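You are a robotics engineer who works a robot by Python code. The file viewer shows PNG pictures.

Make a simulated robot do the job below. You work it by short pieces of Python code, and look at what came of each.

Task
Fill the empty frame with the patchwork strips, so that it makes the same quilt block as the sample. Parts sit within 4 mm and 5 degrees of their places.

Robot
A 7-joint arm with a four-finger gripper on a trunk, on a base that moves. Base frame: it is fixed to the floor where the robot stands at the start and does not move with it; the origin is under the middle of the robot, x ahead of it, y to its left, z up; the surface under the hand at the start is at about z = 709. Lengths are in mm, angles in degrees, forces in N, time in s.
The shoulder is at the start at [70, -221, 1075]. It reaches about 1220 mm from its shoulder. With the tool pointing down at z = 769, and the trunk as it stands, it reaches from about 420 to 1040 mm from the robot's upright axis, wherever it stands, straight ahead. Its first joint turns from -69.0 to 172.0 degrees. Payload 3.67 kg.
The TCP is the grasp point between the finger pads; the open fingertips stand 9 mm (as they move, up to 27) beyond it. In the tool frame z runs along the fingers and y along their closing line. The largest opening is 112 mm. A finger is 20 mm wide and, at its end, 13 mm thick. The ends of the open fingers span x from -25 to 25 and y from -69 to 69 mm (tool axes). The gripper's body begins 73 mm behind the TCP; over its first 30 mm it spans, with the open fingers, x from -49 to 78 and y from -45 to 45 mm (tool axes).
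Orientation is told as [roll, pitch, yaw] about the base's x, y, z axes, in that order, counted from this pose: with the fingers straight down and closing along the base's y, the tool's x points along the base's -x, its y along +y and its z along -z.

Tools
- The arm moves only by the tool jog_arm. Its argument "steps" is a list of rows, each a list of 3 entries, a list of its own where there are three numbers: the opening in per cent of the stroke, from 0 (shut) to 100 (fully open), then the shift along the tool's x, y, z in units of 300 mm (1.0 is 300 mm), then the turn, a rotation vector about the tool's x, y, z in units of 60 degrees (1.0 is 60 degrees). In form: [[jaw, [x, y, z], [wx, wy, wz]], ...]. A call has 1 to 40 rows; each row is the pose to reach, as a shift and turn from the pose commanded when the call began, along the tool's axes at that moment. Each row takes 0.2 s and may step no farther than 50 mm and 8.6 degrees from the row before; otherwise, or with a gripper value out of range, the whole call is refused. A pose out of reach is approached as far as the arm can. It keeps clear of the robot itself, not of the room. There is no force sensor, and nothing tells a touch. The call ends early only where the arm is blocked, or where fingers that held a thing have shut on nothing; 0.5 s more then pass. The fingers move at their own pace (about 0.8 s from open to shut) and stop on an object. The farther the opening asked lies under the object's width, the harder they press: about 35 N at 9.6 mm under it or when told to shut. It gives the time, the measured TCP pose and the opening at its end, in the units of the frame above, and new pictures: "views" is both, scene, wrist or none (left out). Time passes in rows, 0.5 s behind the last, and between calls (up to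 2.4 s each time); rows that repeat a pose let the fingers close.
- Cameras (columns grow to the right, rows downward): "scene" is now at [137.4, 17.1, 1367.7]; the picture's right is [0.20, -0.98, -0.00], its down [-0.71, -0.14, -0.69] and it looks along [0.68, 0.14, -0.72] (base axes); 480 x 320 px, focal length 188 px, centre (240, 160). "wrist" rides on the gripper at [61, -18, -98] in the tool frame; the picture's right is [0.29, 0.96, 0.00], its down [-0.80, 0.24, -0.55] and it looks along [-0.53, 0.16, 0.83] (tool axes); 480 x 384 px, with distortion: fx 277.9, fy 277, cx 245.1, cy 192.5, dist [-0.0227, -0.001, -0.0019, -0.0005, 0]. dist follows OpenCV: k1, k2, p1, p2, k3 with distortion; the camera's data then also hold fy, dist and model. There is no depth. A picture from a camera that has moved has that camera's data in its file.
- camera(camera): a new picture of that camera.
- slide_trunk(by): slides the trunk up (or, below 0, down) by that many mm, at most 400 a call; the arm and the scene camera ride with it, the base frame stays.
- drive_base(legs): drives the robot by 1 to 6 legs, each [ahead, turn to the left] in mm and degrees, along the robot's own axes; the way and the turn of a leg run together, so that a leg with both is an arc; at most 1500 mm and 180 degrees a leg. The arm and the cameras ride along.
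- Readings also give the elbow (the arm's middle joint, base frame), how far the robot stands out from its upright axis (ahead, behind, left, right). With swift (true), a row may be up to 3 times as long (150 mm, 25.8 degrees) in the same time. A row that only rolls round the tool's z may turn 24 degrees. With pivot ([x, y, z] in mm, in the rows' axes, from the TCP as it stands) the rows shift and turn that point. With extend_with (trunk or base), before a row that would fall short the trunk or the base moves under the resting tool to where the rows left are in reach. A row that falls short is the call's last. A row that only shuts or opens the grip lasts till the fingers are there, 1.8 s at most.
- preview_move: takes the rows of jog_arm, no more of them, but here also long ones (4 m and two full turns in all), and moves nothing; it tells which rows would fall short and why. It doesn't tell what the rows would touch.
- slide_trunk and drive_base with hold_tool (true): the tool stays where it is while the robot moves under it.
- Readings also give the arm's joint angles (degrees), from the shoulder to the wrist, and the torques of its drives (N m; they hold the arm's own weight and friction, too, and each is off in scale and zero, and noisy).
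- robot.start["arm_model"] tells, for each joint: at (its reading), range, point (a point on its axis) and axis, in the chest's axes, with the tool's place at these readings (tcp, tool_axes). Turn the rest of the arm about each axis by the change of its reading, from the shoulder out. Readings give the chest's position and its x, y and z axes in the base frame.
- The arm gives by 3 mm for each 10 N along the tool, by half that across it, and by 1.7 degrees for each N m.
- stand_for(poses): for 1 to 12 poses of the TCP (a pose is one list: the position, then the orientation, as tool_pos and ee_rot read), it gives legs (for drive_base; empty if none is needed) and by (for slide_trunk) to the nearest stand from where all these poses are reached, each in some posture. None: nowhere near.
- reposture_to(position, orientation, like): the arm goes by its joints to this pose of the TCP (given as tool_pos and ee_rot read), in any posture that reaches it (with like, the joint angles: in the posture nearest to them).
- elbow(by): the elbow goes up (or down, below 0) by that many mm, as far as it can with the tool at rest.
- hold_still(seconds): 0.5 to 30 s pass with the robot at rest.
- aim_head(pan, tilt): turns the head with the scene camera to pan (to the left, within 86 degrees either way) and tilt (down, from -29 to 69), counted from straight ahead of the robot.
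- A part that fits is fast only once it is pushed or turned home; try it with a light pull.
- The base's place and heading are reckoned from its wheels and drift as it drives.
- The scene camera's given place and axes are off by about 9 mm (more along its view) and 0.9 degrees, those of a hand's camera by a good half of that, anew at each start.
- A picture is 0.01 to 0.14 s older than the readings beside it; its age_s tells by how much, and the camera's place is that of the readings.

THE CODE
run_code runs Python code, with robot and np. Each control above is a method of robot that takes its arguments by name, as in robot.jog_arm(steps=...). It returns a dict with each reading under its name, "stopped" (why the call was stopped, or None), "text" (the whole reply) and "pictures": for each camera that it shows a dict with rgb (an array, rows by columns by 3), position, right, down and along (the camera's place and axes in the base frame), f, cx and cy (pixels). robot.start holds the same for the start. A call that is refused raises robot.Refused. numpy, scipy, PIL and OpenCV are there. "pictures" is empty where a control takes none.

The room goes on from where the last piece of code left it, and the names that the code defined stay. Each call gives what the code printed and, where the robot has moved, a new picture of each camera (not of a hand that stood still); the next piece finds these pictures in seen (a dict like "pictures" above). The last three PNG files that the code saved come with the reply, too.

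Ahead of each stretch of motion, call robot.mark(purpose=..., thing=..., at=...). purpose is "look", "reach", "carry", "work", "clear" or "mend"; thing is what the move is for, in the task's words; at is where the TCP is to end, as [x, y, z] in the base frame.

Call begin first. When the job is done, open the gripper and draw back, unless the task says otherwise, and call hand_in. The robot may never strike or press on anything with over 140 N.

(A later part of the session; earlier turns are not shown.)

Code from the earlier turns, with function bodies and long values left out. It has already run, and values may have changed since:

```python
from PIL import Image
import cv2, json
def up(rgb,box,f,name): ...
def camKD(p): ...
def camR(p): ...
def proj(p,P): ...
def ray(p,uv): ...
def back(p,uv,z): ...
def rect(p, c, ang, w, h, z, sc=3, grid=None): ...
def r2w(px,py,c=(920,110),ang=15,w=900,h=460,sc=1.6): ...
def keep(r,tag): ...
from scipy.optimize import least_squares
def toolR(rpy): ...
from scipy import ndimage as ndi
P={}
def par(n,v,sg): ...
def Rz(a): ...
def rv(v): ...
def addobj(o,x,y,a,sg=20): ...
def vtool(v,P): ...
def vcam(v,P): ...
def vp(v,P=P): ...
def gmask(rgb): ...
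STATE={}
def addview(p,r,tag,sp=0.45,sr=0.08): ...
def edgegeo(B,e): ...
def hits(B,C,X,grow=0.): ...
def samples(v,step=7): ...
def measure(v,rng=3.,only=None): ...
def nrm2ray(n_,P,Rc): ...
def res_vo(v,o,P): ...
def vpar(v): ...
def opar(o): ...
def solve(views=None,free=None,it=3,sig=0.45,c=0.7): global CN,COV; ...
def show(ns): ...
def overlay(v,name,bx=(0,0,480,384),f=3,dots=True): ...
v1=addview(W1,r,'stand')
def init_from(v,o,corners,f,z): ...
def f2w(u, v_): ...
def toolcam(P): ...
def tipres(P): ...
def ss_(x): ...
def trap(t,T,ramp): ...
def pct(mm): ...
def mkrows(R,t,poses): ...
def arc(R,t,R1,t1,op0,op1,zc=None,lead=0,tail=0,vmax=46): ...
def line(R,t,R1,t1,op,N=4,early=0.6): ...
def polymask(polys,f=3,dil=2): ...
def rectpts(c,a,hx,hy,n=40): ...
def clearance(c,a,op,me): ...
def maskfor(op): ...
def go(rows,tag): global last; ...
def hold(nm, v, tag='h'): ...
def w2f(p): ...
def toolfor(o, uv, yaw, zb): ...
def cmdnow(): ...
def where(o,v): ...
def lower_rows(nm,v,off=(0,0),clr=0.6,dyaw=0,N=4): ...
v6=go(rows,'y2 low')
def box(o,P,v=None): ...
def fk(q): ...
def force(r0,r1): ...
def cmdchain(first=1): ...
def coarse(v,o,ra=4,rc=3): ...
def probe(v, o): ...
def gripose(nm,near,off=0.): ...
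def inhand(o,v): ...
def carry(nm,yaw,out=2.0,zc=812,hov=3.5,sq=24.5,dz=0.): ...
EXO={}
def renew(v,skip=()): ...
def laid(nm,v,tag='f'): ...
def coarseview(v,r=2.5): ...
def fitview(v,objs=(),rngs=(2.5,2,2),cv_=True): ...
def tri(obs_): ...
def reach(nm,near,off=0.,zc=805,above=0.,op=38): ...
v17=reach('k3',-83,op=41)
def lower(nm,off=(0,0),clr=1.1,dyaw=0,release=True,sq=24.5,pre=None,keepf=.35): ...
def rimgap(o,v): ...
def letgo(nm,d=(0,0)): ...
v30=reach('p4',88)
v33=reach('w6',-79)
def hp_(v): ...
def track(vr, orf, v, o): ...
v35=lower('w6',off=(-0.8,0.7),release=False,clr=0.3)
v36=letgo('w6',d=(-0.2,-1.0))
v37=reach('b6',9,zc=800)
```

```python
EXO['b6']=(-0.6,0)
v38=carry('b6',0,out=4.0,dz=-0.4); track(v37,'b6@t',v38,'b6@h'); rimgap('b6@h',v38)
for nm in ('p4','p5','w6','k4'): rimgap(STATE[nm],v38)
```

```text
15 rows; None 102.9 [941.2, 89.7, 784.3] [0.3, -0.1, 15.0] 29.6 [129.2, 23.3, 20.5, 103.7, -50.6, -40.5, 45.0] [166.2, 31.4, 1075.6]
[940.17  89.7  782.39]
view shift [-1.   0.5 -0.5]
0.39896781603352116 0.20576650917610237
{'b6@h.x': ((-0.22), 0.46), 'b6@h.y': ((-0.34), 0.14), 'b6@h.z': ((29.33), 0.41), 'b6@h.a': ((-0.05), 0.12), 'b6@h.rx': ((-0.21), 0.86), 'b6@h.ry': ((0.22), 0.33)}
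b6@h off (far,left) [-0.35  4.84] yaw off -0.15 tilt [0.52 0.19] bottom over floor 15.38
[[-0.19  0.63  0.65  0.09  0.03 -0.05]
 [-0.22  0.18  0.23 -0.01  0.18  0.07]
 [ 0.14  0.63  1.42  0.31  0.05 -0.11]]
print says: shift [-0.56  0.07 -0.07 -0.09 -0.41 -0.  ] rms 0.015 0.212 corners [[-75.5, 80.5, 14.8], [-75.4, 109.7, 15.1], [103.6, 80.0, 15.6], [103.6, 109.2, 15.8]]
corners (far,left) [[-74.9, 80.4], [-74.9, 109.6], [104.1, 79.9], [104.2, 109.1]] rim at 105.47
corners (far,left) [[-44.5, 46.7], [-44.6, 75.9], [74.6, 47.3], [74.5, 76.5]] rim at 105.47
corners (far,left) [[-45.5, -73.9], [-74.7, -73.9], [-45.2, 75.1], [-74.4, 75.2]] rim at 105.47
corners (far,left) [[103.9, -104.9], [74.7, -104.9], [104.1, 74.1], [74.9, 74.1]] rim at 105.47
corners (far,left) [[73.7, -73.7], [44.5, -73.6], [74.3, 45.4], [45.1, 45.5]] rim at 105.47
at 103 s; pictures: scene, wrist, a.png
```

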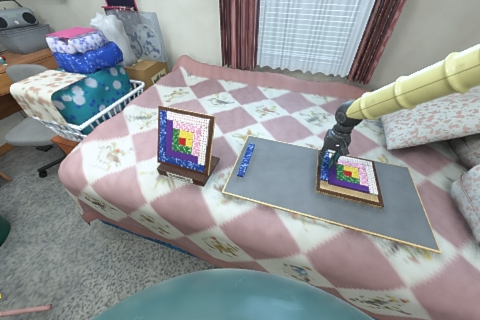

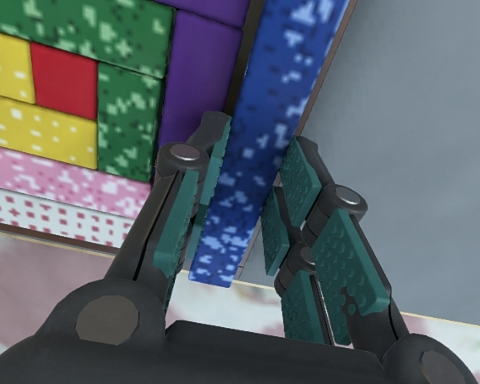

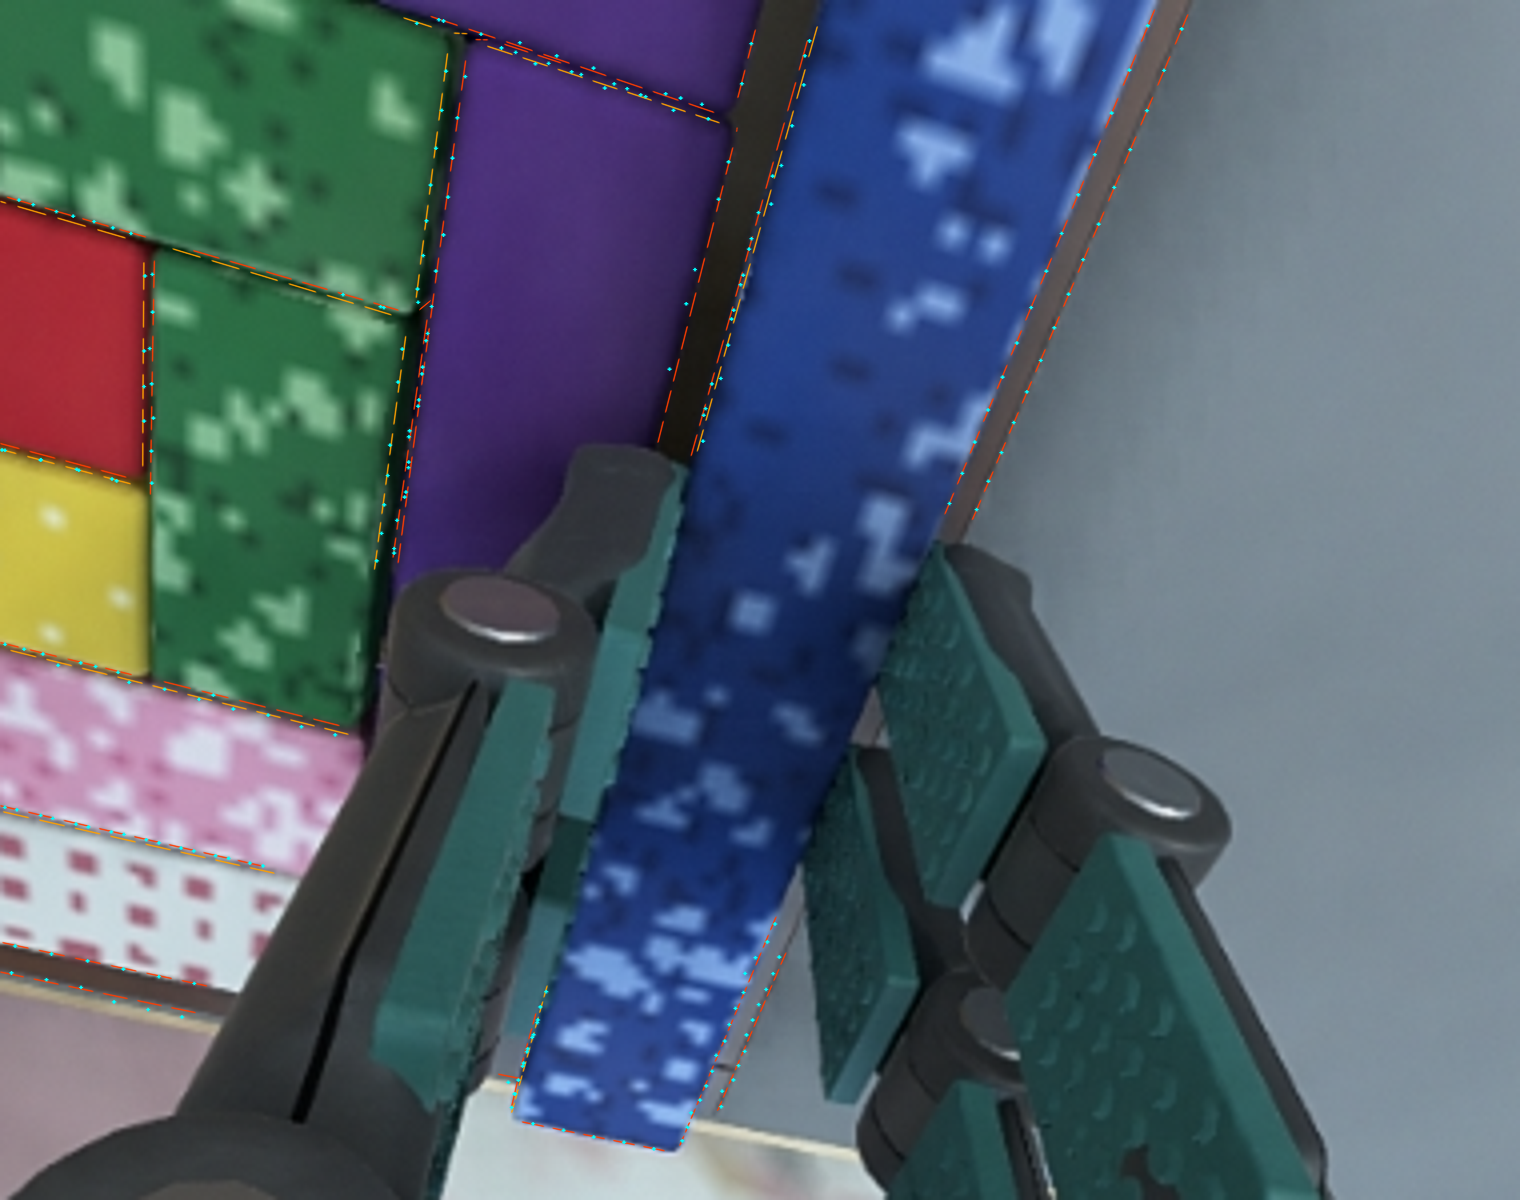

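```python
v39=lower('b6',off=(-0.2,-1.0),release=False,clr=-0.1,keepf=.5); track(v37,'b6@t',v39,'b6@h2')
```

```text
5 rows; None 103.9 [942.4, 85.0, 773.9] [0.3, -0.1, 15.0] 29.6 [128.7, 23.4, 20.0, 103.7, -50.9, -39.8, 44.7] [166.0, 31.3, 1075.6]
[942.    84.82 775.51] force [0.49 0.77 0.99]
view shift [-0.25  0.25  0.  ]
0.17159902955507797 0.2055569732250479
{'b6@h2.x': ((-0.17), 0.64), 'b6@h2.y': ((-0.44), 0.16), 'b6@h2.z': ((28.89), 0.5), 'b6@h2.a': ((0.05), 0.12), 'b6@h2.rx': ((-0.45), 0.92), 'b6@h2.ry': ((0.51), 0.35)}
y1@fv39 off (far,left) [-0.12  0.48] yaw off -0.38 tilt [0. 0.] bottom over floor 0.0
y2@fv39 off (far,left) [-0.39  0.4 ] yaw off 0.08 tilt [0. 0.] bottom over floor 0.0
g2@fv39 off (far,left) [-0.12 -0.27] yaw off -0.47 tilt [0. 0.] bottom over floor 0.0
g3@fv39 off (far,left) [0.   0.09] yaw off 0.03 tilt [0. 0.] bottom over floor 0.0
k3@fv39 off (far,left) [-0.45  0.9 ] yaw off -0.07 tilt [0. 0.] bottom over floor 0.0
k4@fv39 off (far,left) [-0.64  0.88] yaw off -0.3 tilt [0. 0.] bottom over floor 0.0
p4@fv39 off (far,left) [-0.17  0.48] yaw off -0.1 tilt [0. 0.] bottom over floor 0.0
p5@fv39 off (far,left) [-0.01  0.62] yaw off 0.03 tilt [0. 0.] bottom over floor 0.0
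w5@fv39 off (far,left) [0.   0.92] yaw off -0.08 tilt [0. 0.] bottom over floor 0.0
w6@fv39 off (far,left) [-0.58 -0.5 ] yaw off -0.07 tilt [0. 0.] bottom over floor 0.0
b6@h2 off (far,left) [-1.1  -0.35] yaw off -0.04 tilt [0.73 0.48] bottom over floor 7.3
corners (far,left) [[-75.7, 75.1], [-75.7, 104.3], [103.3, 74.9], [103.4, 104.2]] rim at 105.46
[[-0.22  0.17  0.24 -0.01  0.18  0.07]
 [ 0.16  0.64  1.39  0.31  0.04 -0.1 ]
 [-0.92  0.78  0.51  0.27  0.04 -0.21]]
print says: shift [-0.5   0.18 -0.56 -0.37 -0.72 -0.11] rms 0.015 0.212 corners [[-76.2, 75.4, 6.3], [-76.1, 104.6, 6.5], [102.9, 74.9, 7.0], [103.0, 104.1, 7.2]]
at 104 s; pictures: scene, wrist, a.png
```

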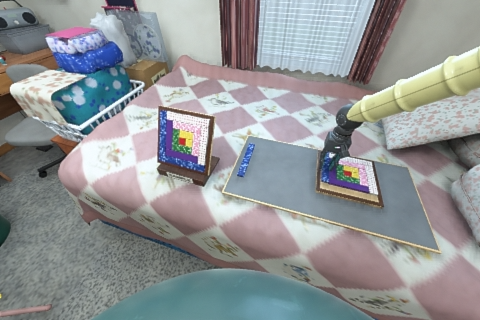

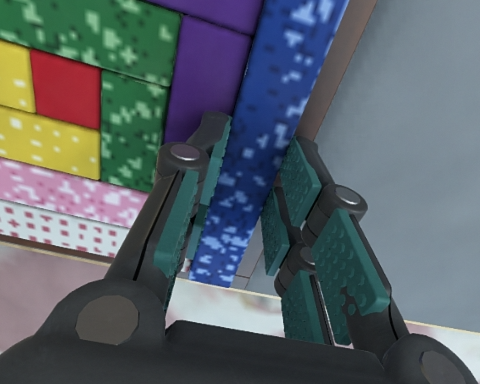

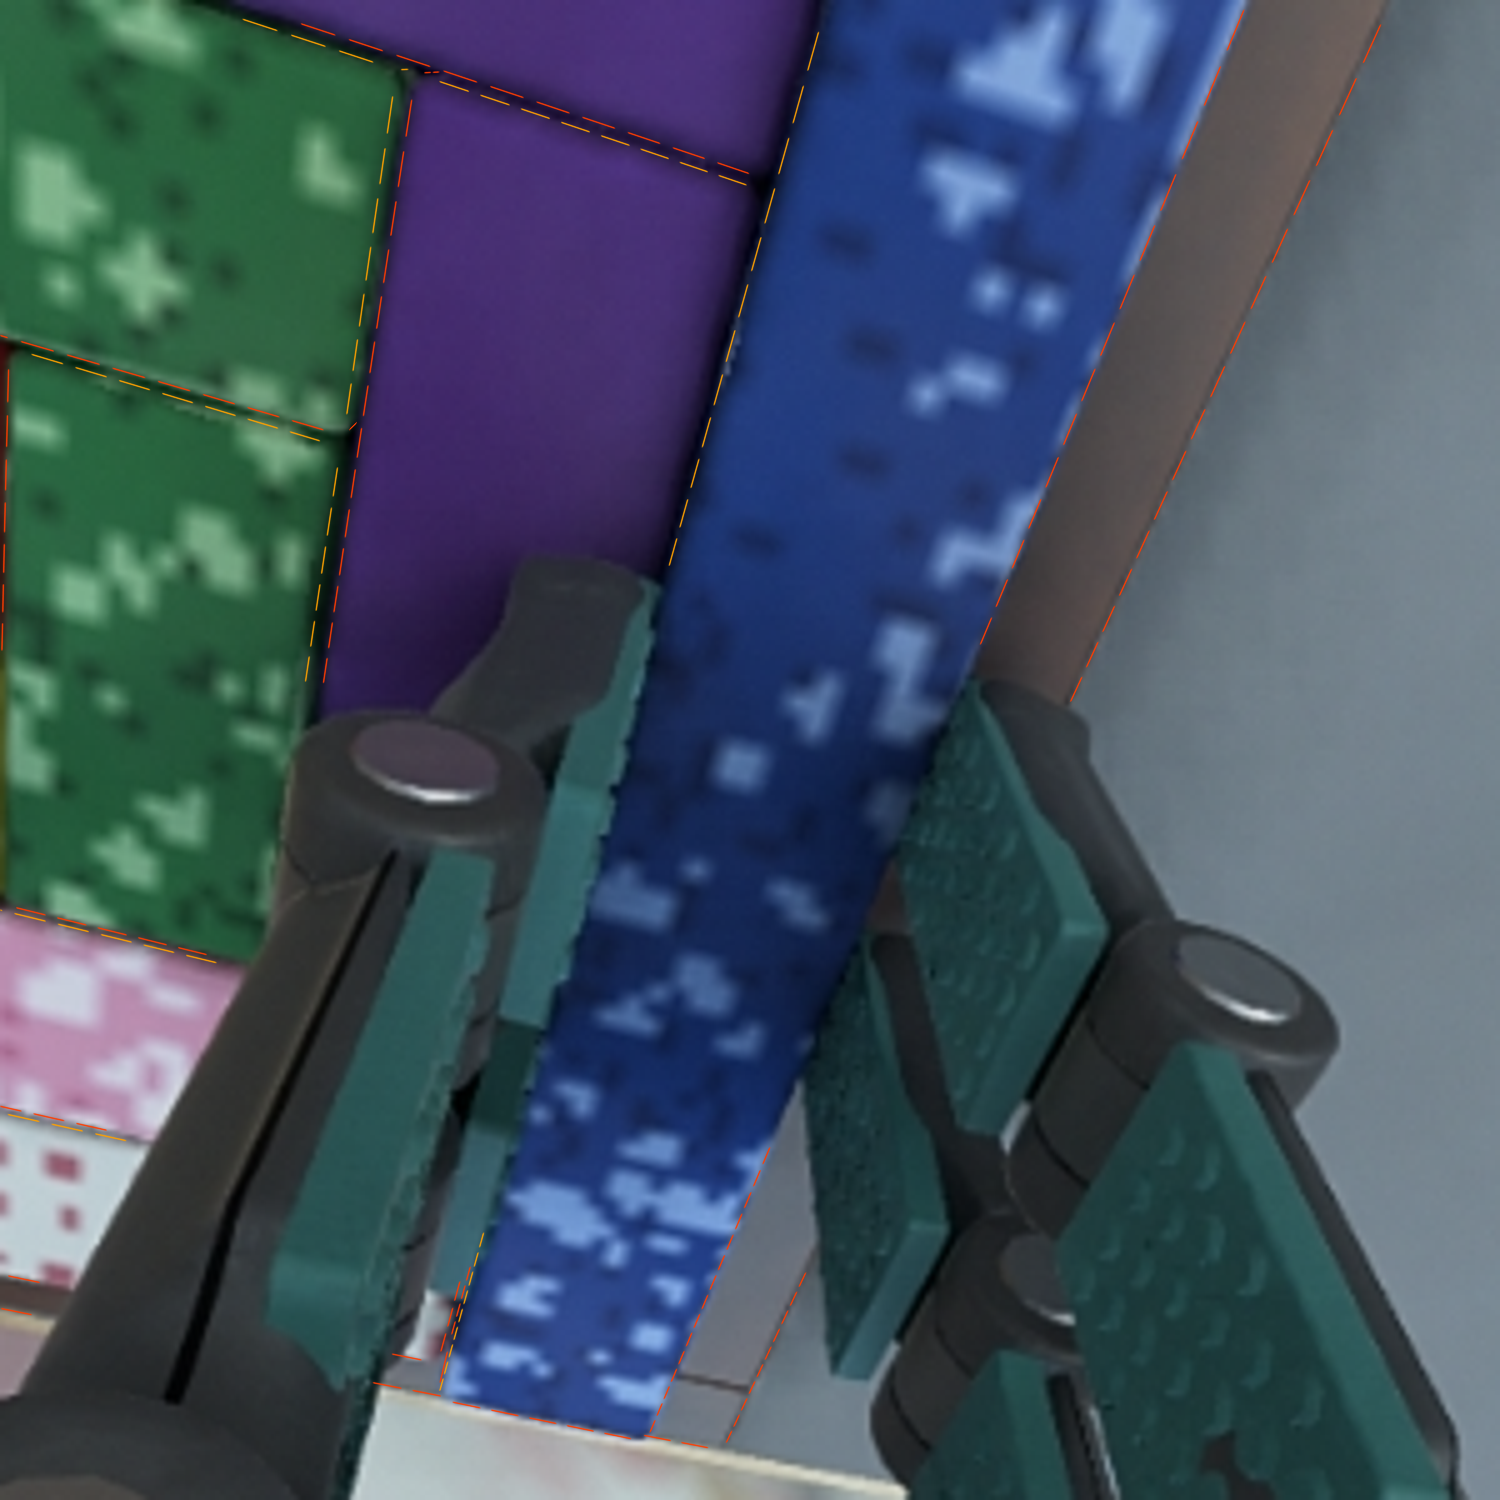

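```python
v40=letgo('b6',d=(0.6,-0.7)); track(v37,'b6@t',v40,'b6@f'); print(cmdchain()[1][-3:])
```

```text
3 rows; None 104.8 [942.3, 83.3, 775.6] [-0.1, -0.2, 15.1] 38.1 [128.8, 23.1, 19.7, 103.7, -51.0, -39.8, 44.9] [166.2, 31.2, 1075.5]
view shift [-1.   -0.25  0.  ]
view shift [-0.75  0.5  -0.5 ]
0.23594192157076582 0.20734795187355012
y1@fv40 off (far,left) [-0.2   0.47] yaw off -0.36 tilt [0. 0.] bottom over floor 0.0
y2@fv40 off (far,left) [-0.42  0.4 ] yaw off 0.07 tilt [0. 0.] bottom over floor 0.0
g2@fv40 off (far,left) [-0.7  -1.29] yaw off -0.41 tilt [0. 0.] bottom over floor 0.0
g3@fv40 off (far,left) [0.03 0.39] yaw off -0.01 tilt [0. 0.] bottom over floor 0.0
k3@fv40 off (far,left) [-0.46  0.89] yaw off -0.06 tilt [0. 0.] bottom over floor 0.0
k4@fv40 off (far,left) [-0.56  0.88] yaw off -0.31 tilt [0. 0.] bottom over floor 0.0
p4@fv40 off (far,left) [-0.21 -0.58] yaw off -0.01 tilt [0. 0.] bottom over floor 0.0
p5@fv40 off (far,left) [-0.07  0.6 ] yaw off 0.07 tilt [0. 0.] bottom over floor 0.0
w5@fv40 off (far,left) [-0.01  0.91] yaw off -0.07 tilt [0. 0.] bottom over floor 0.0
w6@fv40 off (far,left) [-0.54 -0.49] yaw off -0.09 tilt [0. 0.] bottom over floor 0.0
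b6@f off (far,left) [-1.16 -1.05] yaw off 0.16 tilt [0. 0.] bottom over floor 0.0
corners (far,left) [[-75.6, 74.0], [-75.7, 103.2], [103.4, 74.5], [103.3, 103.7]] rim at 105.46
print says: shift [-0.48 -0.09  0.46  0.04 -0.05  0.05] rms 0.017 0.211 corners [[-76.1, 73.8, 0.4], [-76.2, 103.0, 0.4], [102.9, 74.5, 0.5], [102.8, 103.7, 0.5]]
[[ 0.2   0.64  1.37  0.31  0.04 -0.1 ]
 [-0.88  0.78  0.49  0.28  0.04 -0.21]
 [-1.13 -0.08  0.37 -0.1  -0.14 -0.07]]
at 105 s; pictures: scene, wrist, a.png
```

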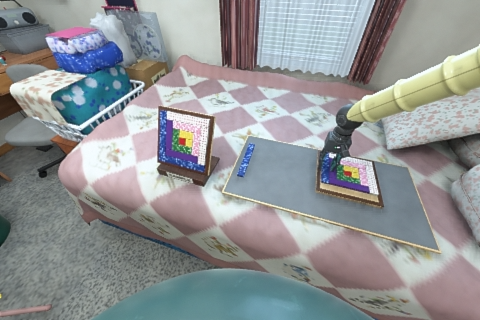

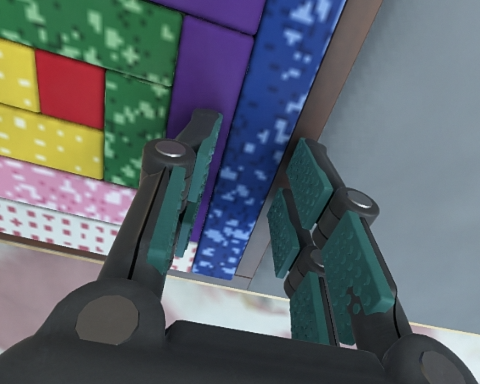

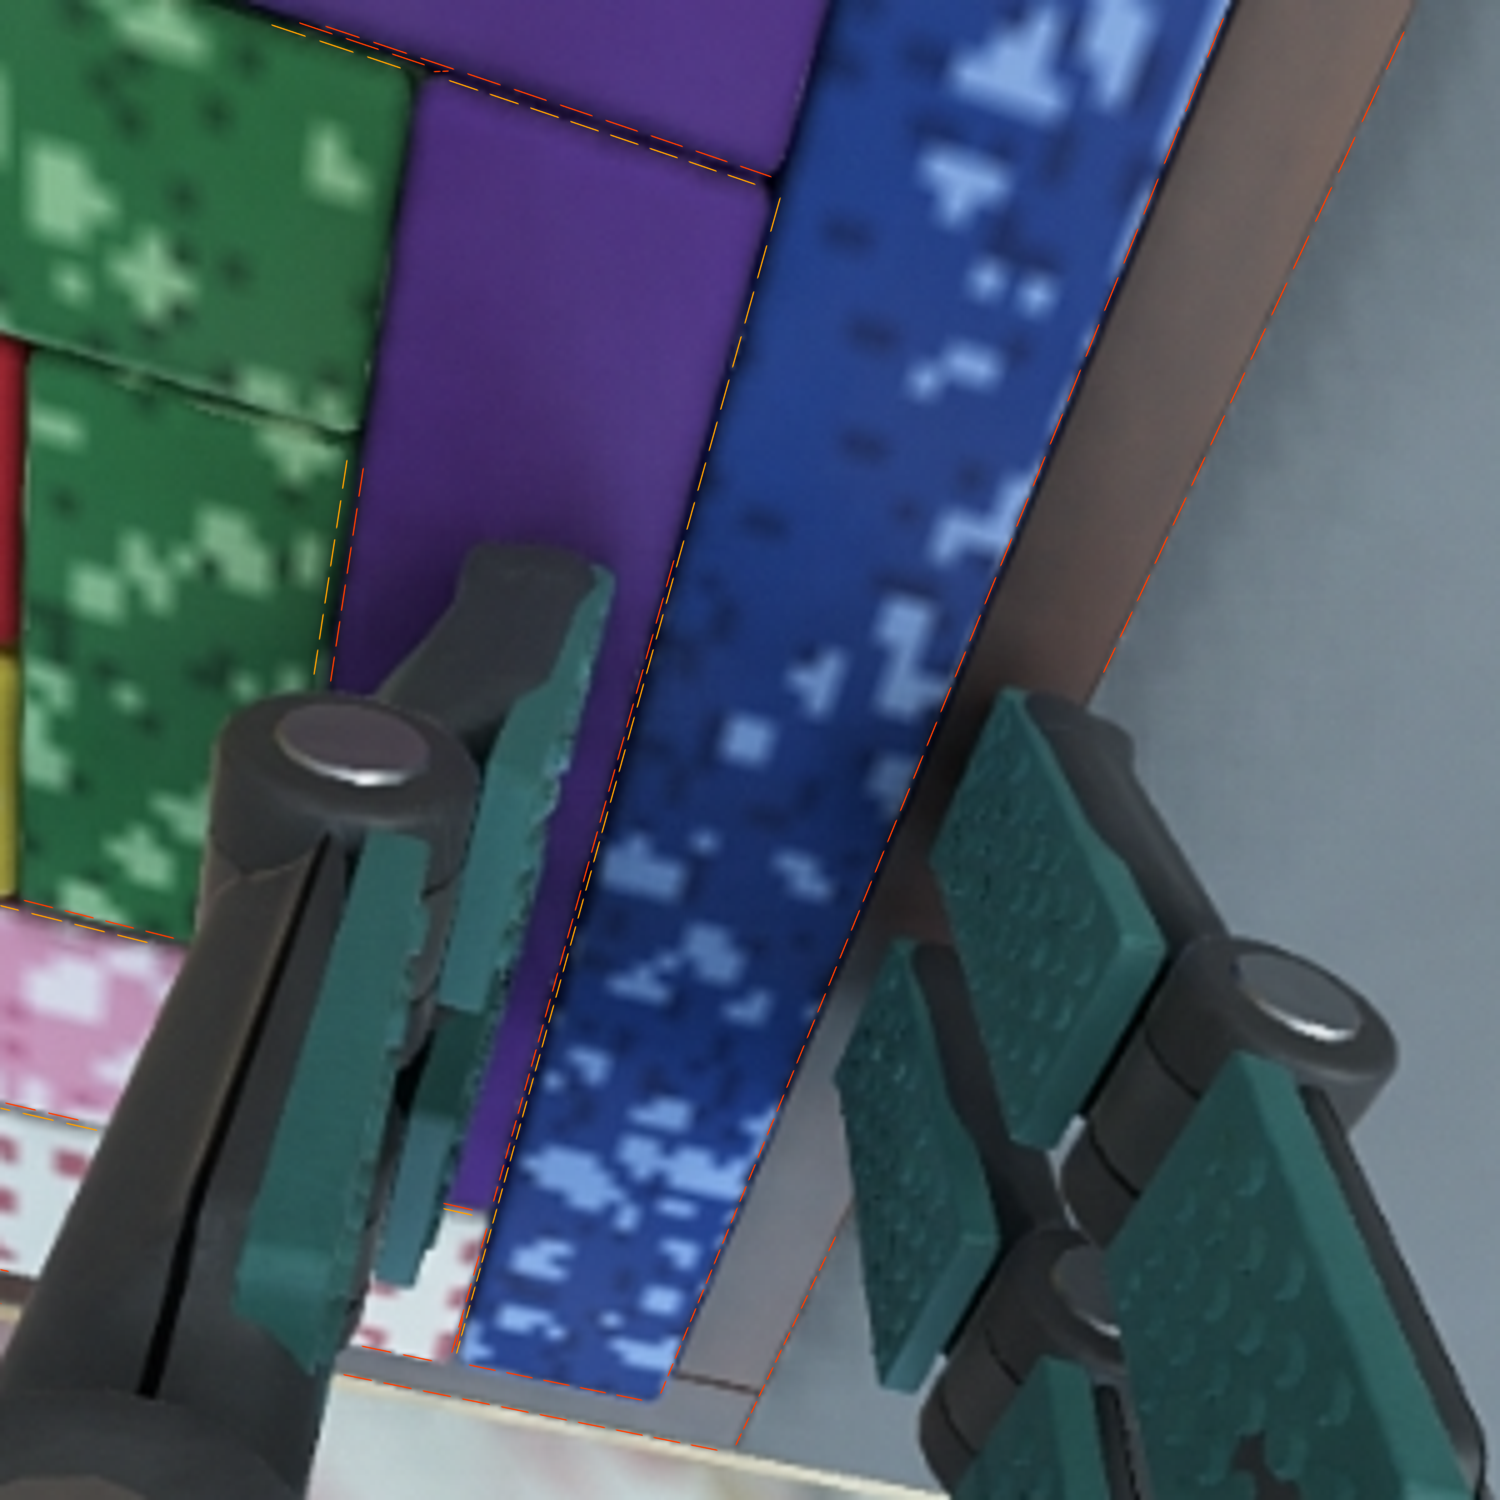

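```python
DEPTH=2.6
v41=reach('b7',17,zc=800)
```

```text
16.505252529082682 [805.88 402.16 756.42] {}
15 rows; None 108.4 [804.4, 401.9, 755.7] [-0.2, 0.1, 16.5] 38.1 [121.5, -4.5, 34.0, 92.3, -42.0, -41.5, 62.0] [166.1, 31.6, 1075.6]
[-2.   -0.75  1.  ] (np.float64(0.75), np.float64(0.0))
0.3090083542732163 0.20769248471703763
b7@t in tool [-0.75 -0.79 28.51] yaw -0.02 pad depth 3.32
[[-0.85  0.77  0.52  0.28  0.04 -0.21]
 [-1.1  -0.09  0.4  -0.09 -0.14 -0.08]
 [-0.73  0.34 -0.66 -0.17  0.03  0.01]]
at 108 s; pictures: scene, wrist, a.png
```

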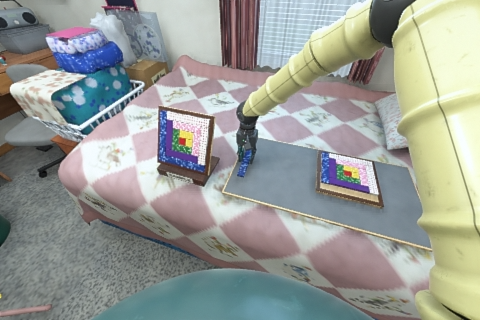

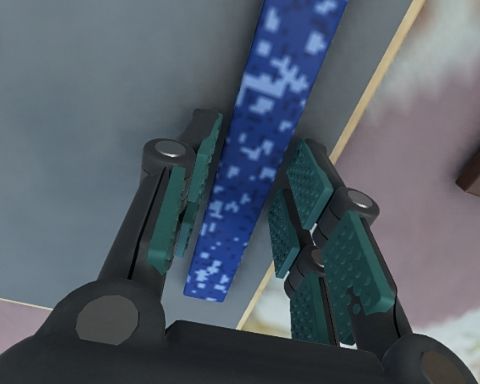

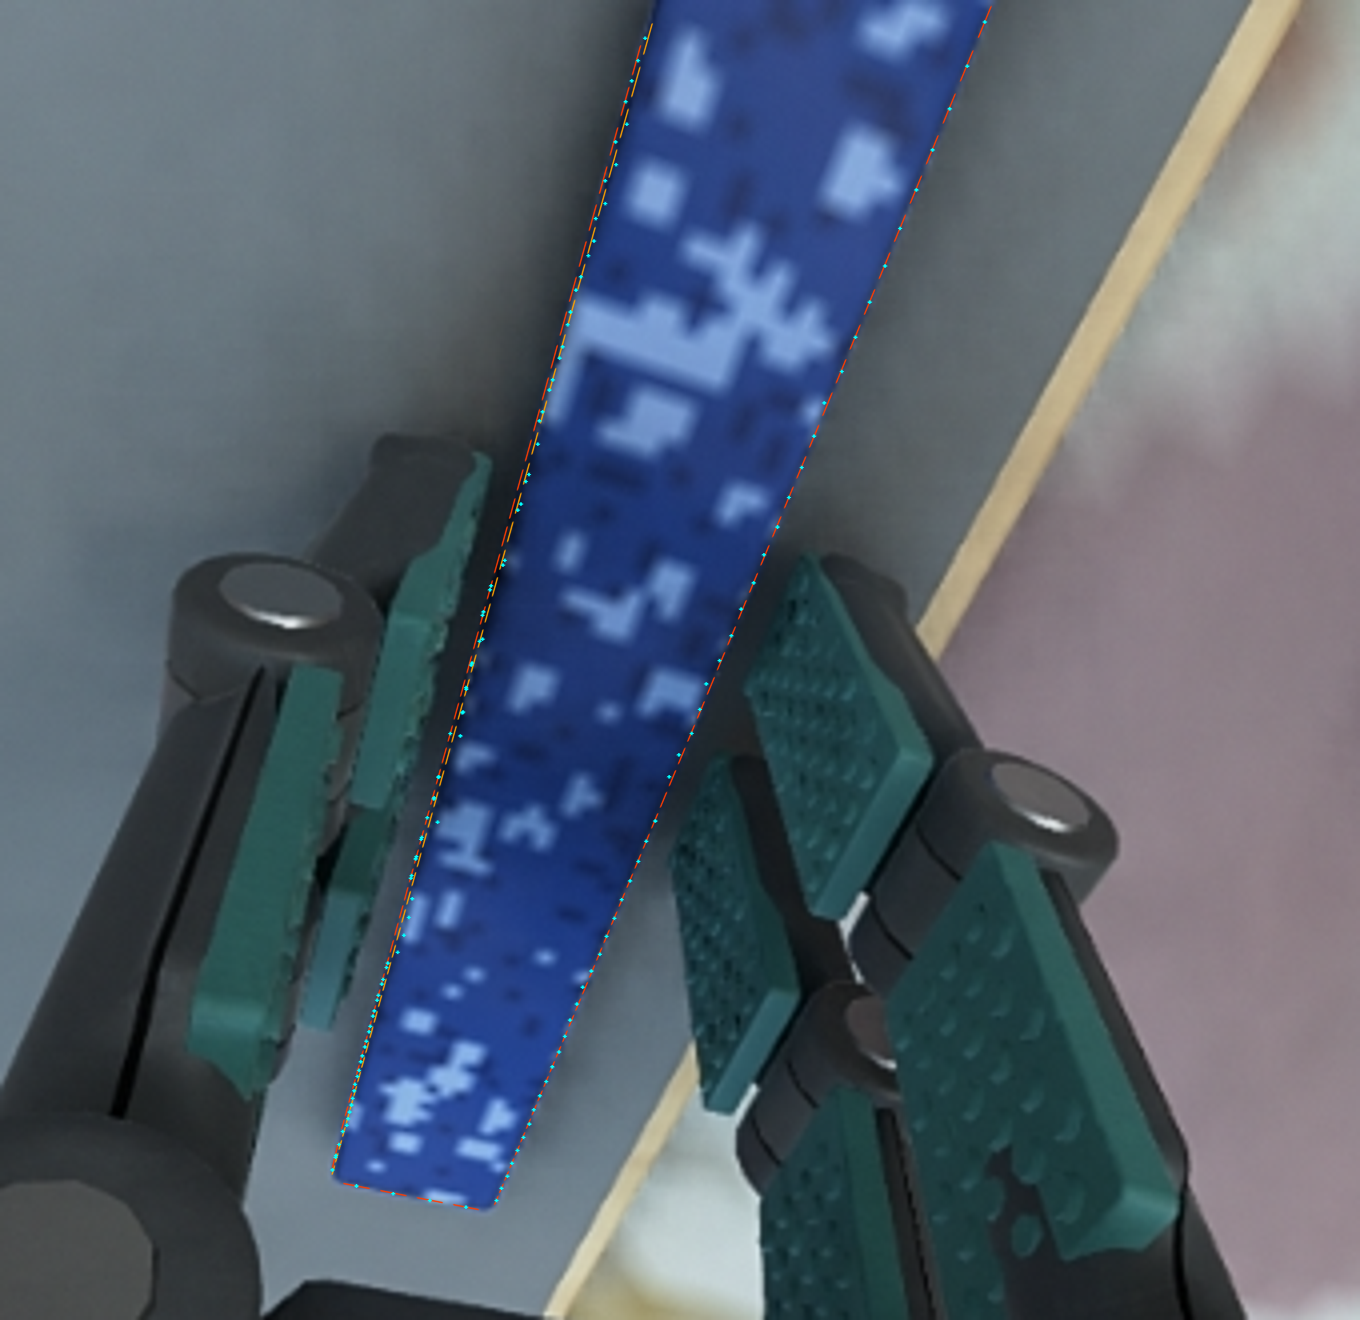

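```python
def xshift(vr,orf,v,o,blur=1.5):
    Rb,c,h,_=box(orf,P,vr); Rc,cc,_,_=box(o,P,v)
    xs,ys=np.meshgrid(np.arange(-h[0]+3,h[0]-3,.5),np.arange(-h[1]+2.5,h[1]-2.4,.5)); Q=np.stack([xs,ys,xs*0+h[2]],-1)
    def samp(vv,R_,c_):
        u=proj(vp(vv),Q@R_.T+c_); ok=(u[...,1]>2)&(u[...,1]<380)&(u[...,0]>2)&(u[...,0]<477)
        ok&=~vv['mask'][np.clip(u[...,1].round().astype(int),0,383),np.clip(u[...,0].round().astype(int),0,479)]
        a=ndi.map_coordinates(hp_(vv),[u[...,1],u[...,0]],order=1,mode='nearest').astype(float); return ndi.gaussian_filter(a,blur)-ndi.gaussian_filter(a,8),ok
    a0,ok=samp(vr,Rb,c); ok&=samp(v,Rc,cc)[1]; ok=ndi.binary_erosion(ok,iterations=5,border_value=1); out=[]
    for lo in range(-70,100,35):
        m=ok&(xs>=lo)&(xs<lo+35)
        if m.sum()<500: continue
        sol=least_squares(lambda x:(samp(v,Rc,cc+Rc@[x[0]-10,x[1]-10,0])[0]*x[2]-a0)[m],[10,10,1.],diff_step=5e-3)
        out.append((lo+17,round(sol.x[0]-10,2),round(sol.x[1]-10,2)))
    print(vr['tag'],np.array(out).tolist())
for vr in (v1,v17,v30): xshift(vr,'b7@t',v41,'b7@t')
for vr in (v17,v30): xshift(vr,'b7@t',v1,'b7@t')
v42=carry('b7',-90,out=3.6,dz=0.6); track(v41,'b7@t',v42,'b7@h'); rimgap('b7@h',v42)
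for nm in ('b6','p5','w5'): rimgap(STATE[nm],v42)
```

```text
stand [[-53.0, 0.22, -0.3], [-18.0, 0.37, -0.36], [17.0, 0.32, -0.46], [52.0, 0.41, -0.28], [87.0, 0.37, -0.32]]
k3 reach [[52.0, 1.33, 0.61], [87.0, 1.17, 0.56]]
p4 reach [[-53.0, -1.0, -0.39], [-18.0, -1.15, -0.37]]
k3 reach [[52.0, 0.94, 0.92], [87.0, 0.75, 0.89]]
p4 reach [[-53.0, -1.18, -0.06]]
20 rows; None 112.8 [862.1, -27.7, 781.2] [0.1, 0.0, -74.7] 29.5 [140.1, 12.6, -2.7, 119.7, -22.9, -20.7, 107.6] [166.1, 31.5, 1075.3]
[861.35 -28.63 782.2 ]
view shift [ 0.25 -0.5   1.  ]
0.36938688669479647 0.20913464570610435
{'b7@h.x': ((-0.72), 0.47), 'b7@h.y': ((-0.25), 0.14), 'b7@h.z': ((29.04), 0.41), 'b7@h.a': ((0.02), 0.11), 'b7@h.rx': ((-0.21), 0.92), 'b7@h.ry': ((0.1), 0.29)}
b7@h off (far,left) [-3.41  0.83] yaw off 0.13 tilt [0.38 0.04] bottom over floor 14.64
[[-1.01 -0.08  0.29 -0.11 -0.15 -0.05]
 [-0.72  0.3  -0.64 -0.17  0.03  0.01]
 [-0.27  0.77  0.59 -0.01 -0.19  0.1 ]]
print says: shift [-0.17  0.04 -0.17  0.16 -0.15 -0.02] rms 0.017 0.215 corners [[-108.0, 105.5, 14.1], [-78.8, 105.5, 14.4], [-107.6, -103.5, 14.5], [-78.4, -103.5, 14.8]]
corners (far,left) [[-108.1, 105.3], [-78.9, 105.3], [-107.6, -103.7], [-78.4, -103.6]] rim at 105.44
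corners (far,left) [[-75.6, 73.8], [-75.8, 103.0], [103.4, 74.5], [103.3, 103.7]] rim at 105.44
corners (far,left) [[-45.4, -75.1], [-74.6, -75.1], [-45.4, 74.0], [-74.6, 74.0]] rim at 105.44
corners (far,left) [[-75.0, -105.0], [-75.2, -75.8], [74.0, -104.1], [73.8, -74.9]] rim at 105.44
at 113 s; pictures: scene, wrist, a.png
```

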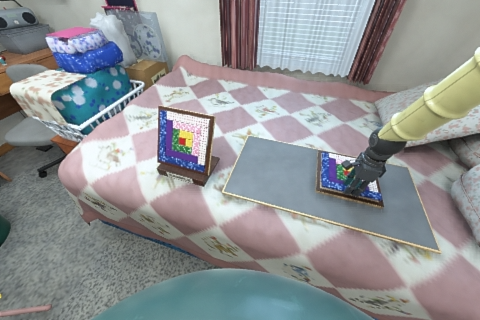

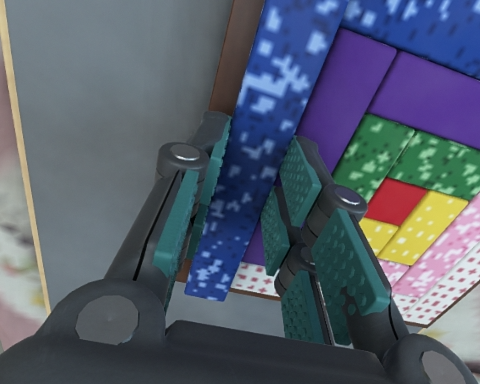

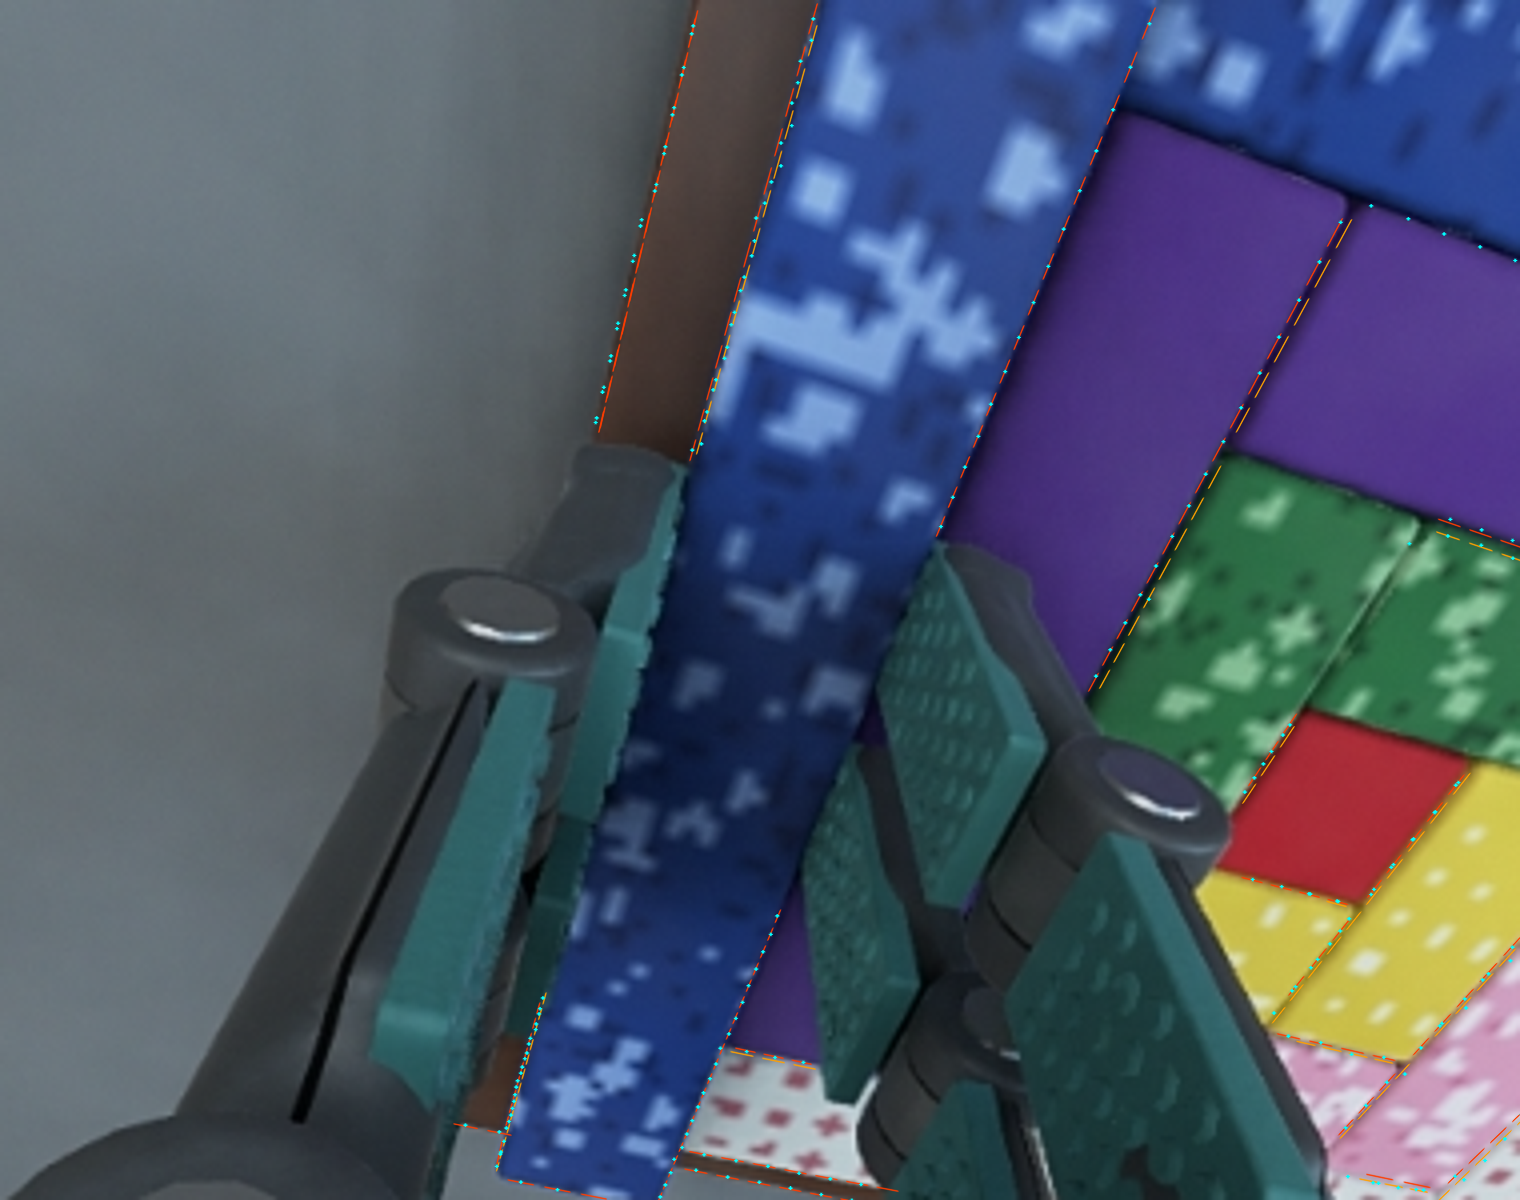

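```python
def toprect(v,o,x0=-112,x1=112,sc=8):
    Rb,c,h,_=box(o,P,v); xs,ys=np.meshgrid(np.arange(x0,x1,1/sc),np.arange(19,-19,-1/sc)); Q=np.stack([xs,ys,xs*0+h[2]],-1)
    u=proj(vp(v),Q@Rb.T+c).astype(np.float32); im=cv2.remap(v['p']['rgb'],u[...,0],u[...,1],cv2.INTER_CUBIC)
    im=(255*(im/255.)**.7).astype(np.uint8)
    cv2.rectangle(im,(int(round((-h[0]-x0)*sc)),int(round((19-h[1])*sc))),(int(round((h[0]-x0)*sc)),int(round((19+h[1])*sc))),(255,80,0),1)
    for x in range(-100,101,20): cv2.line(im,(int((x-x0)*sc),0),(int((x-x0)*sc),im.shape[0]),(255,255,0),1)
    return im
Image.fromarray(np.vstack([toprect(v,'b7@t') for v in (v1,v17,v41)]+[toprect(v42,'b7@h')])).save('a.png')
Image.fromarray(np.vstack([toprect(v,'b7@t',50,115,12) for v in (v17,v41)]+[toprect(v42,'b7@h',50,115,12)])).save('b.png')
for vr in (v1,v17):
    o='b7@t'+vr['id']; addobj(o,P['b7@t.x'],P['b7@t.y'],P['b7@t.a'],2); vv=dict(vr); vv['objs']=[o if x=='b7@t' else x for x in vr['objs']]; vv['obs']={}
    for rng in (2.5,2,2): measure(vv,rng,[o]); solve([vv],opar(o)[:3])
    print(Rz(P[o+'.a']).T@[P[o+'.x']-P['b7@t.x'],P[o+'.y']-P['b7@t.y'],0],P[o+'.a']-P['b7@t.a']); xshift(vv,o,v41,'b7@t'); xshift(vv,o,v42,'b7@h')
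    for k in opar(o)[:3]: P.pop(k)
```

```text
[-0.52  0.06  0.  ] 0.11706721954694999
stand [[-53.0, -0.32, -0.36], [-18.0, -0.15, -0.34], [17.0, -0.21, -0.37], [52.0, -0.12, -0.13], [87.0, -0.13, -0.11]]
stand [[-53.0, -0.55, -0.35], [-18.0, -0.46, -0.35], [17.0, -0.55, -0.56], [52.0, -0.39, -0.11], [87.0, -0.28, -0.14]]
[0.02 0.19 0.  ] -0.16422588468066834
k3 reach [[52.0, 1.33, 0.63], [87.0, 1.2, 0.52]]
k3 reach [[52.0, 1.09, 0.63], [87.0, 1.09, 0.51]]
at 113 s; pictures: a.png, b.png
```

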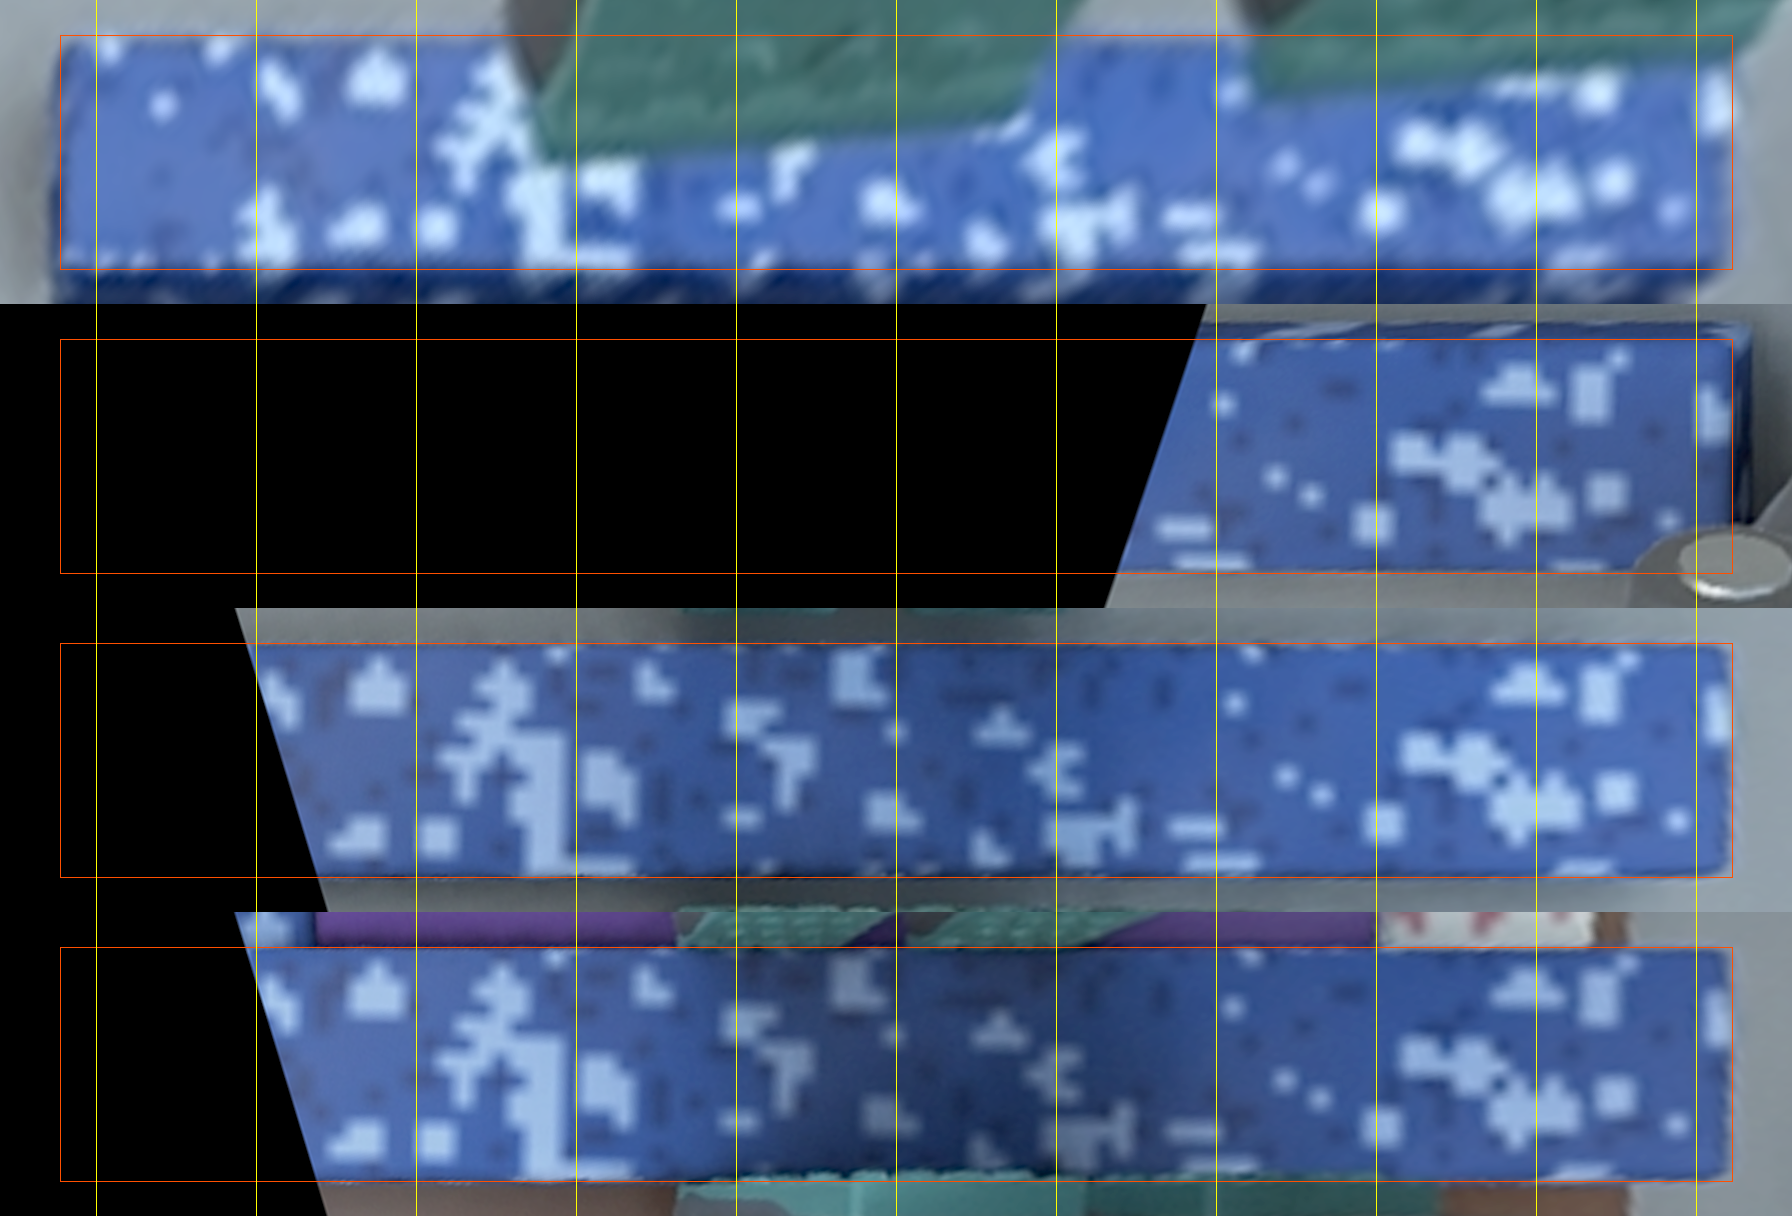

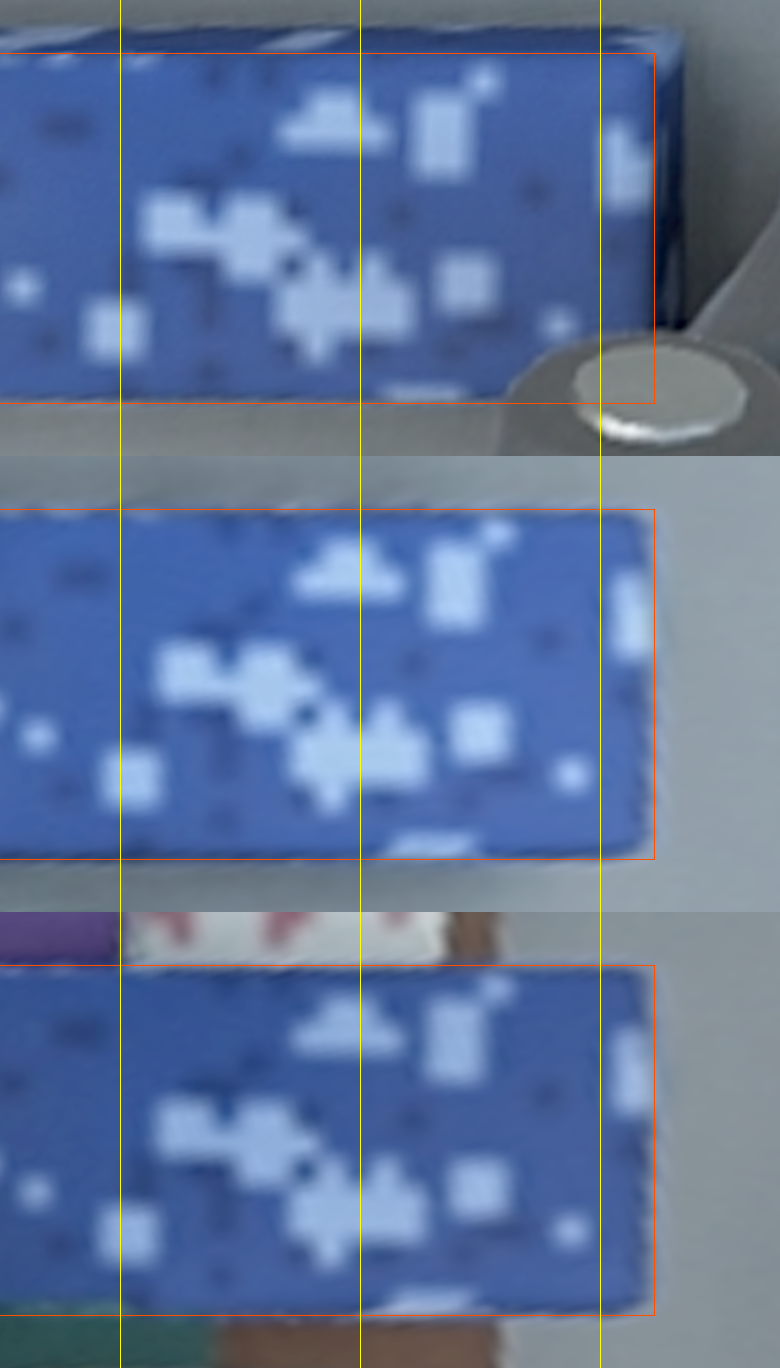

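```python
ZTOUCH=vtool(v6,P)[1][2]-P['zt']-P['hf']; print(ZTOUCH)
v43=lower('b7',off=(1.0,-0.3),release=False,clr=-0.1,keepf=.65); track(v41,'b7@t',v43,'b7@h2')
overlay(v43,'b.png',(160,200,360,340),8)
```

```text
41.77876175108028
5 rows; None 114.0 [866.3, -28.5, 774.9] [0.1, 0.0, -74.7] 29.5 [139.1, 12.6, -2.7, 119.1, -22.8, -20.4, 107.4] [166.1, 31.4, 1075.3]
[865.65 -27.76 775.54] force [-0.55 -0.65  0.73]
view shift [-0.5  -0.75  0.  ]
0.22139272891433587 0.20921546400871777
{'b7@h2.x': ((-0.7), 0.66), 'b7@h2.y': ((-0.23), 0.21), 'b7@h2.z': ((29.14), 0.69), 'b7@h2.a': ((0.01), 0.13), 'b7@h2.rx': ((-0.32), 1.01), 'b7@h2.ry': ((0.01), 0.42)}
y1@fv43 off (far,left) [0.1  0.52] yaw off -0.35 tilt [0. 0.] bottom over floor -0.0
y2@fv43 off (far,left) [-0.1  0.4] yaw off 0.08 tilt [0. 0.] bottom over floor -0.0
g2@fv43 off (far,left) [-0.63 -1.27] yaw off -0.25 tilt [0. 0.] bottom over floor -0.0
g3@fv43 off (far,left) [0.58 0.38] yaw off 0.01 tilt [0. 0.] bottom over floor -0.0
k3@fv43 off (far,left) [-0.25  0.85] yaw off -0.05 tilt [0. 0.] bottom over floor -0.0
k4@fv43 off (far,left) [-0.18  0.67] yaw off -0.24 tilt [0. 0.] bottom over floor -0.0
p4@fv43 off (far,left) [-0.11 -0.82] yaw off -0.79 tilt [0. 0.] bottom over floor -0.0
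p5@fv43 off (far,left) [ 0.65 -0.71] yaw off -0.11 tilt [0. 0.] bottom over floor -0.0
w5@fv43 off (far,left) [-0.6  -0.37] yaw off 0.35 tilt [0. 0.] bottom over floor -0.0
w6@fv43 off (far,left) [ 0.21 -0.69] yaw off 0.33 tilt [0. 0.] bottom over floor -0.0
b6@fv43 off (far,left) [-1.15 -1.12] yaw off 0.23 tilt [0. 0.] bottom over floor -0.0
b7@h2 off (far,left) [ 0.84 -0.39] yaw off 0.17 tilt [ 0.45 -0.06] bottom over floor 6.65
corners (far,left) [[-103.9, 104.0], [-74.7, 104.1], [-103.3, -104.9], [-74.1, -104.8]] rim at 105.44
[[-0.71  0.3  -0.65 -0.17  0.03  0.02]
 [-0.26  0.76  0.6  -0.01 -0.18  0.11]
 [-0.33  0.37 -0.25 -0.03 -0.15  0.24]]
print says: shift [-0.16  0.02 -0.06  0.06 -0.07 -0.02] rms 0.017 0.215 corners [[-103.9, 104.2, 6.2], [-74.6, 104.3, 6.5], [-103.3, -104.8, 6.7], [-74.1, -104.7, 6.9]]
at 114 s; pictures: scene, wrist, a.png, b.png
```

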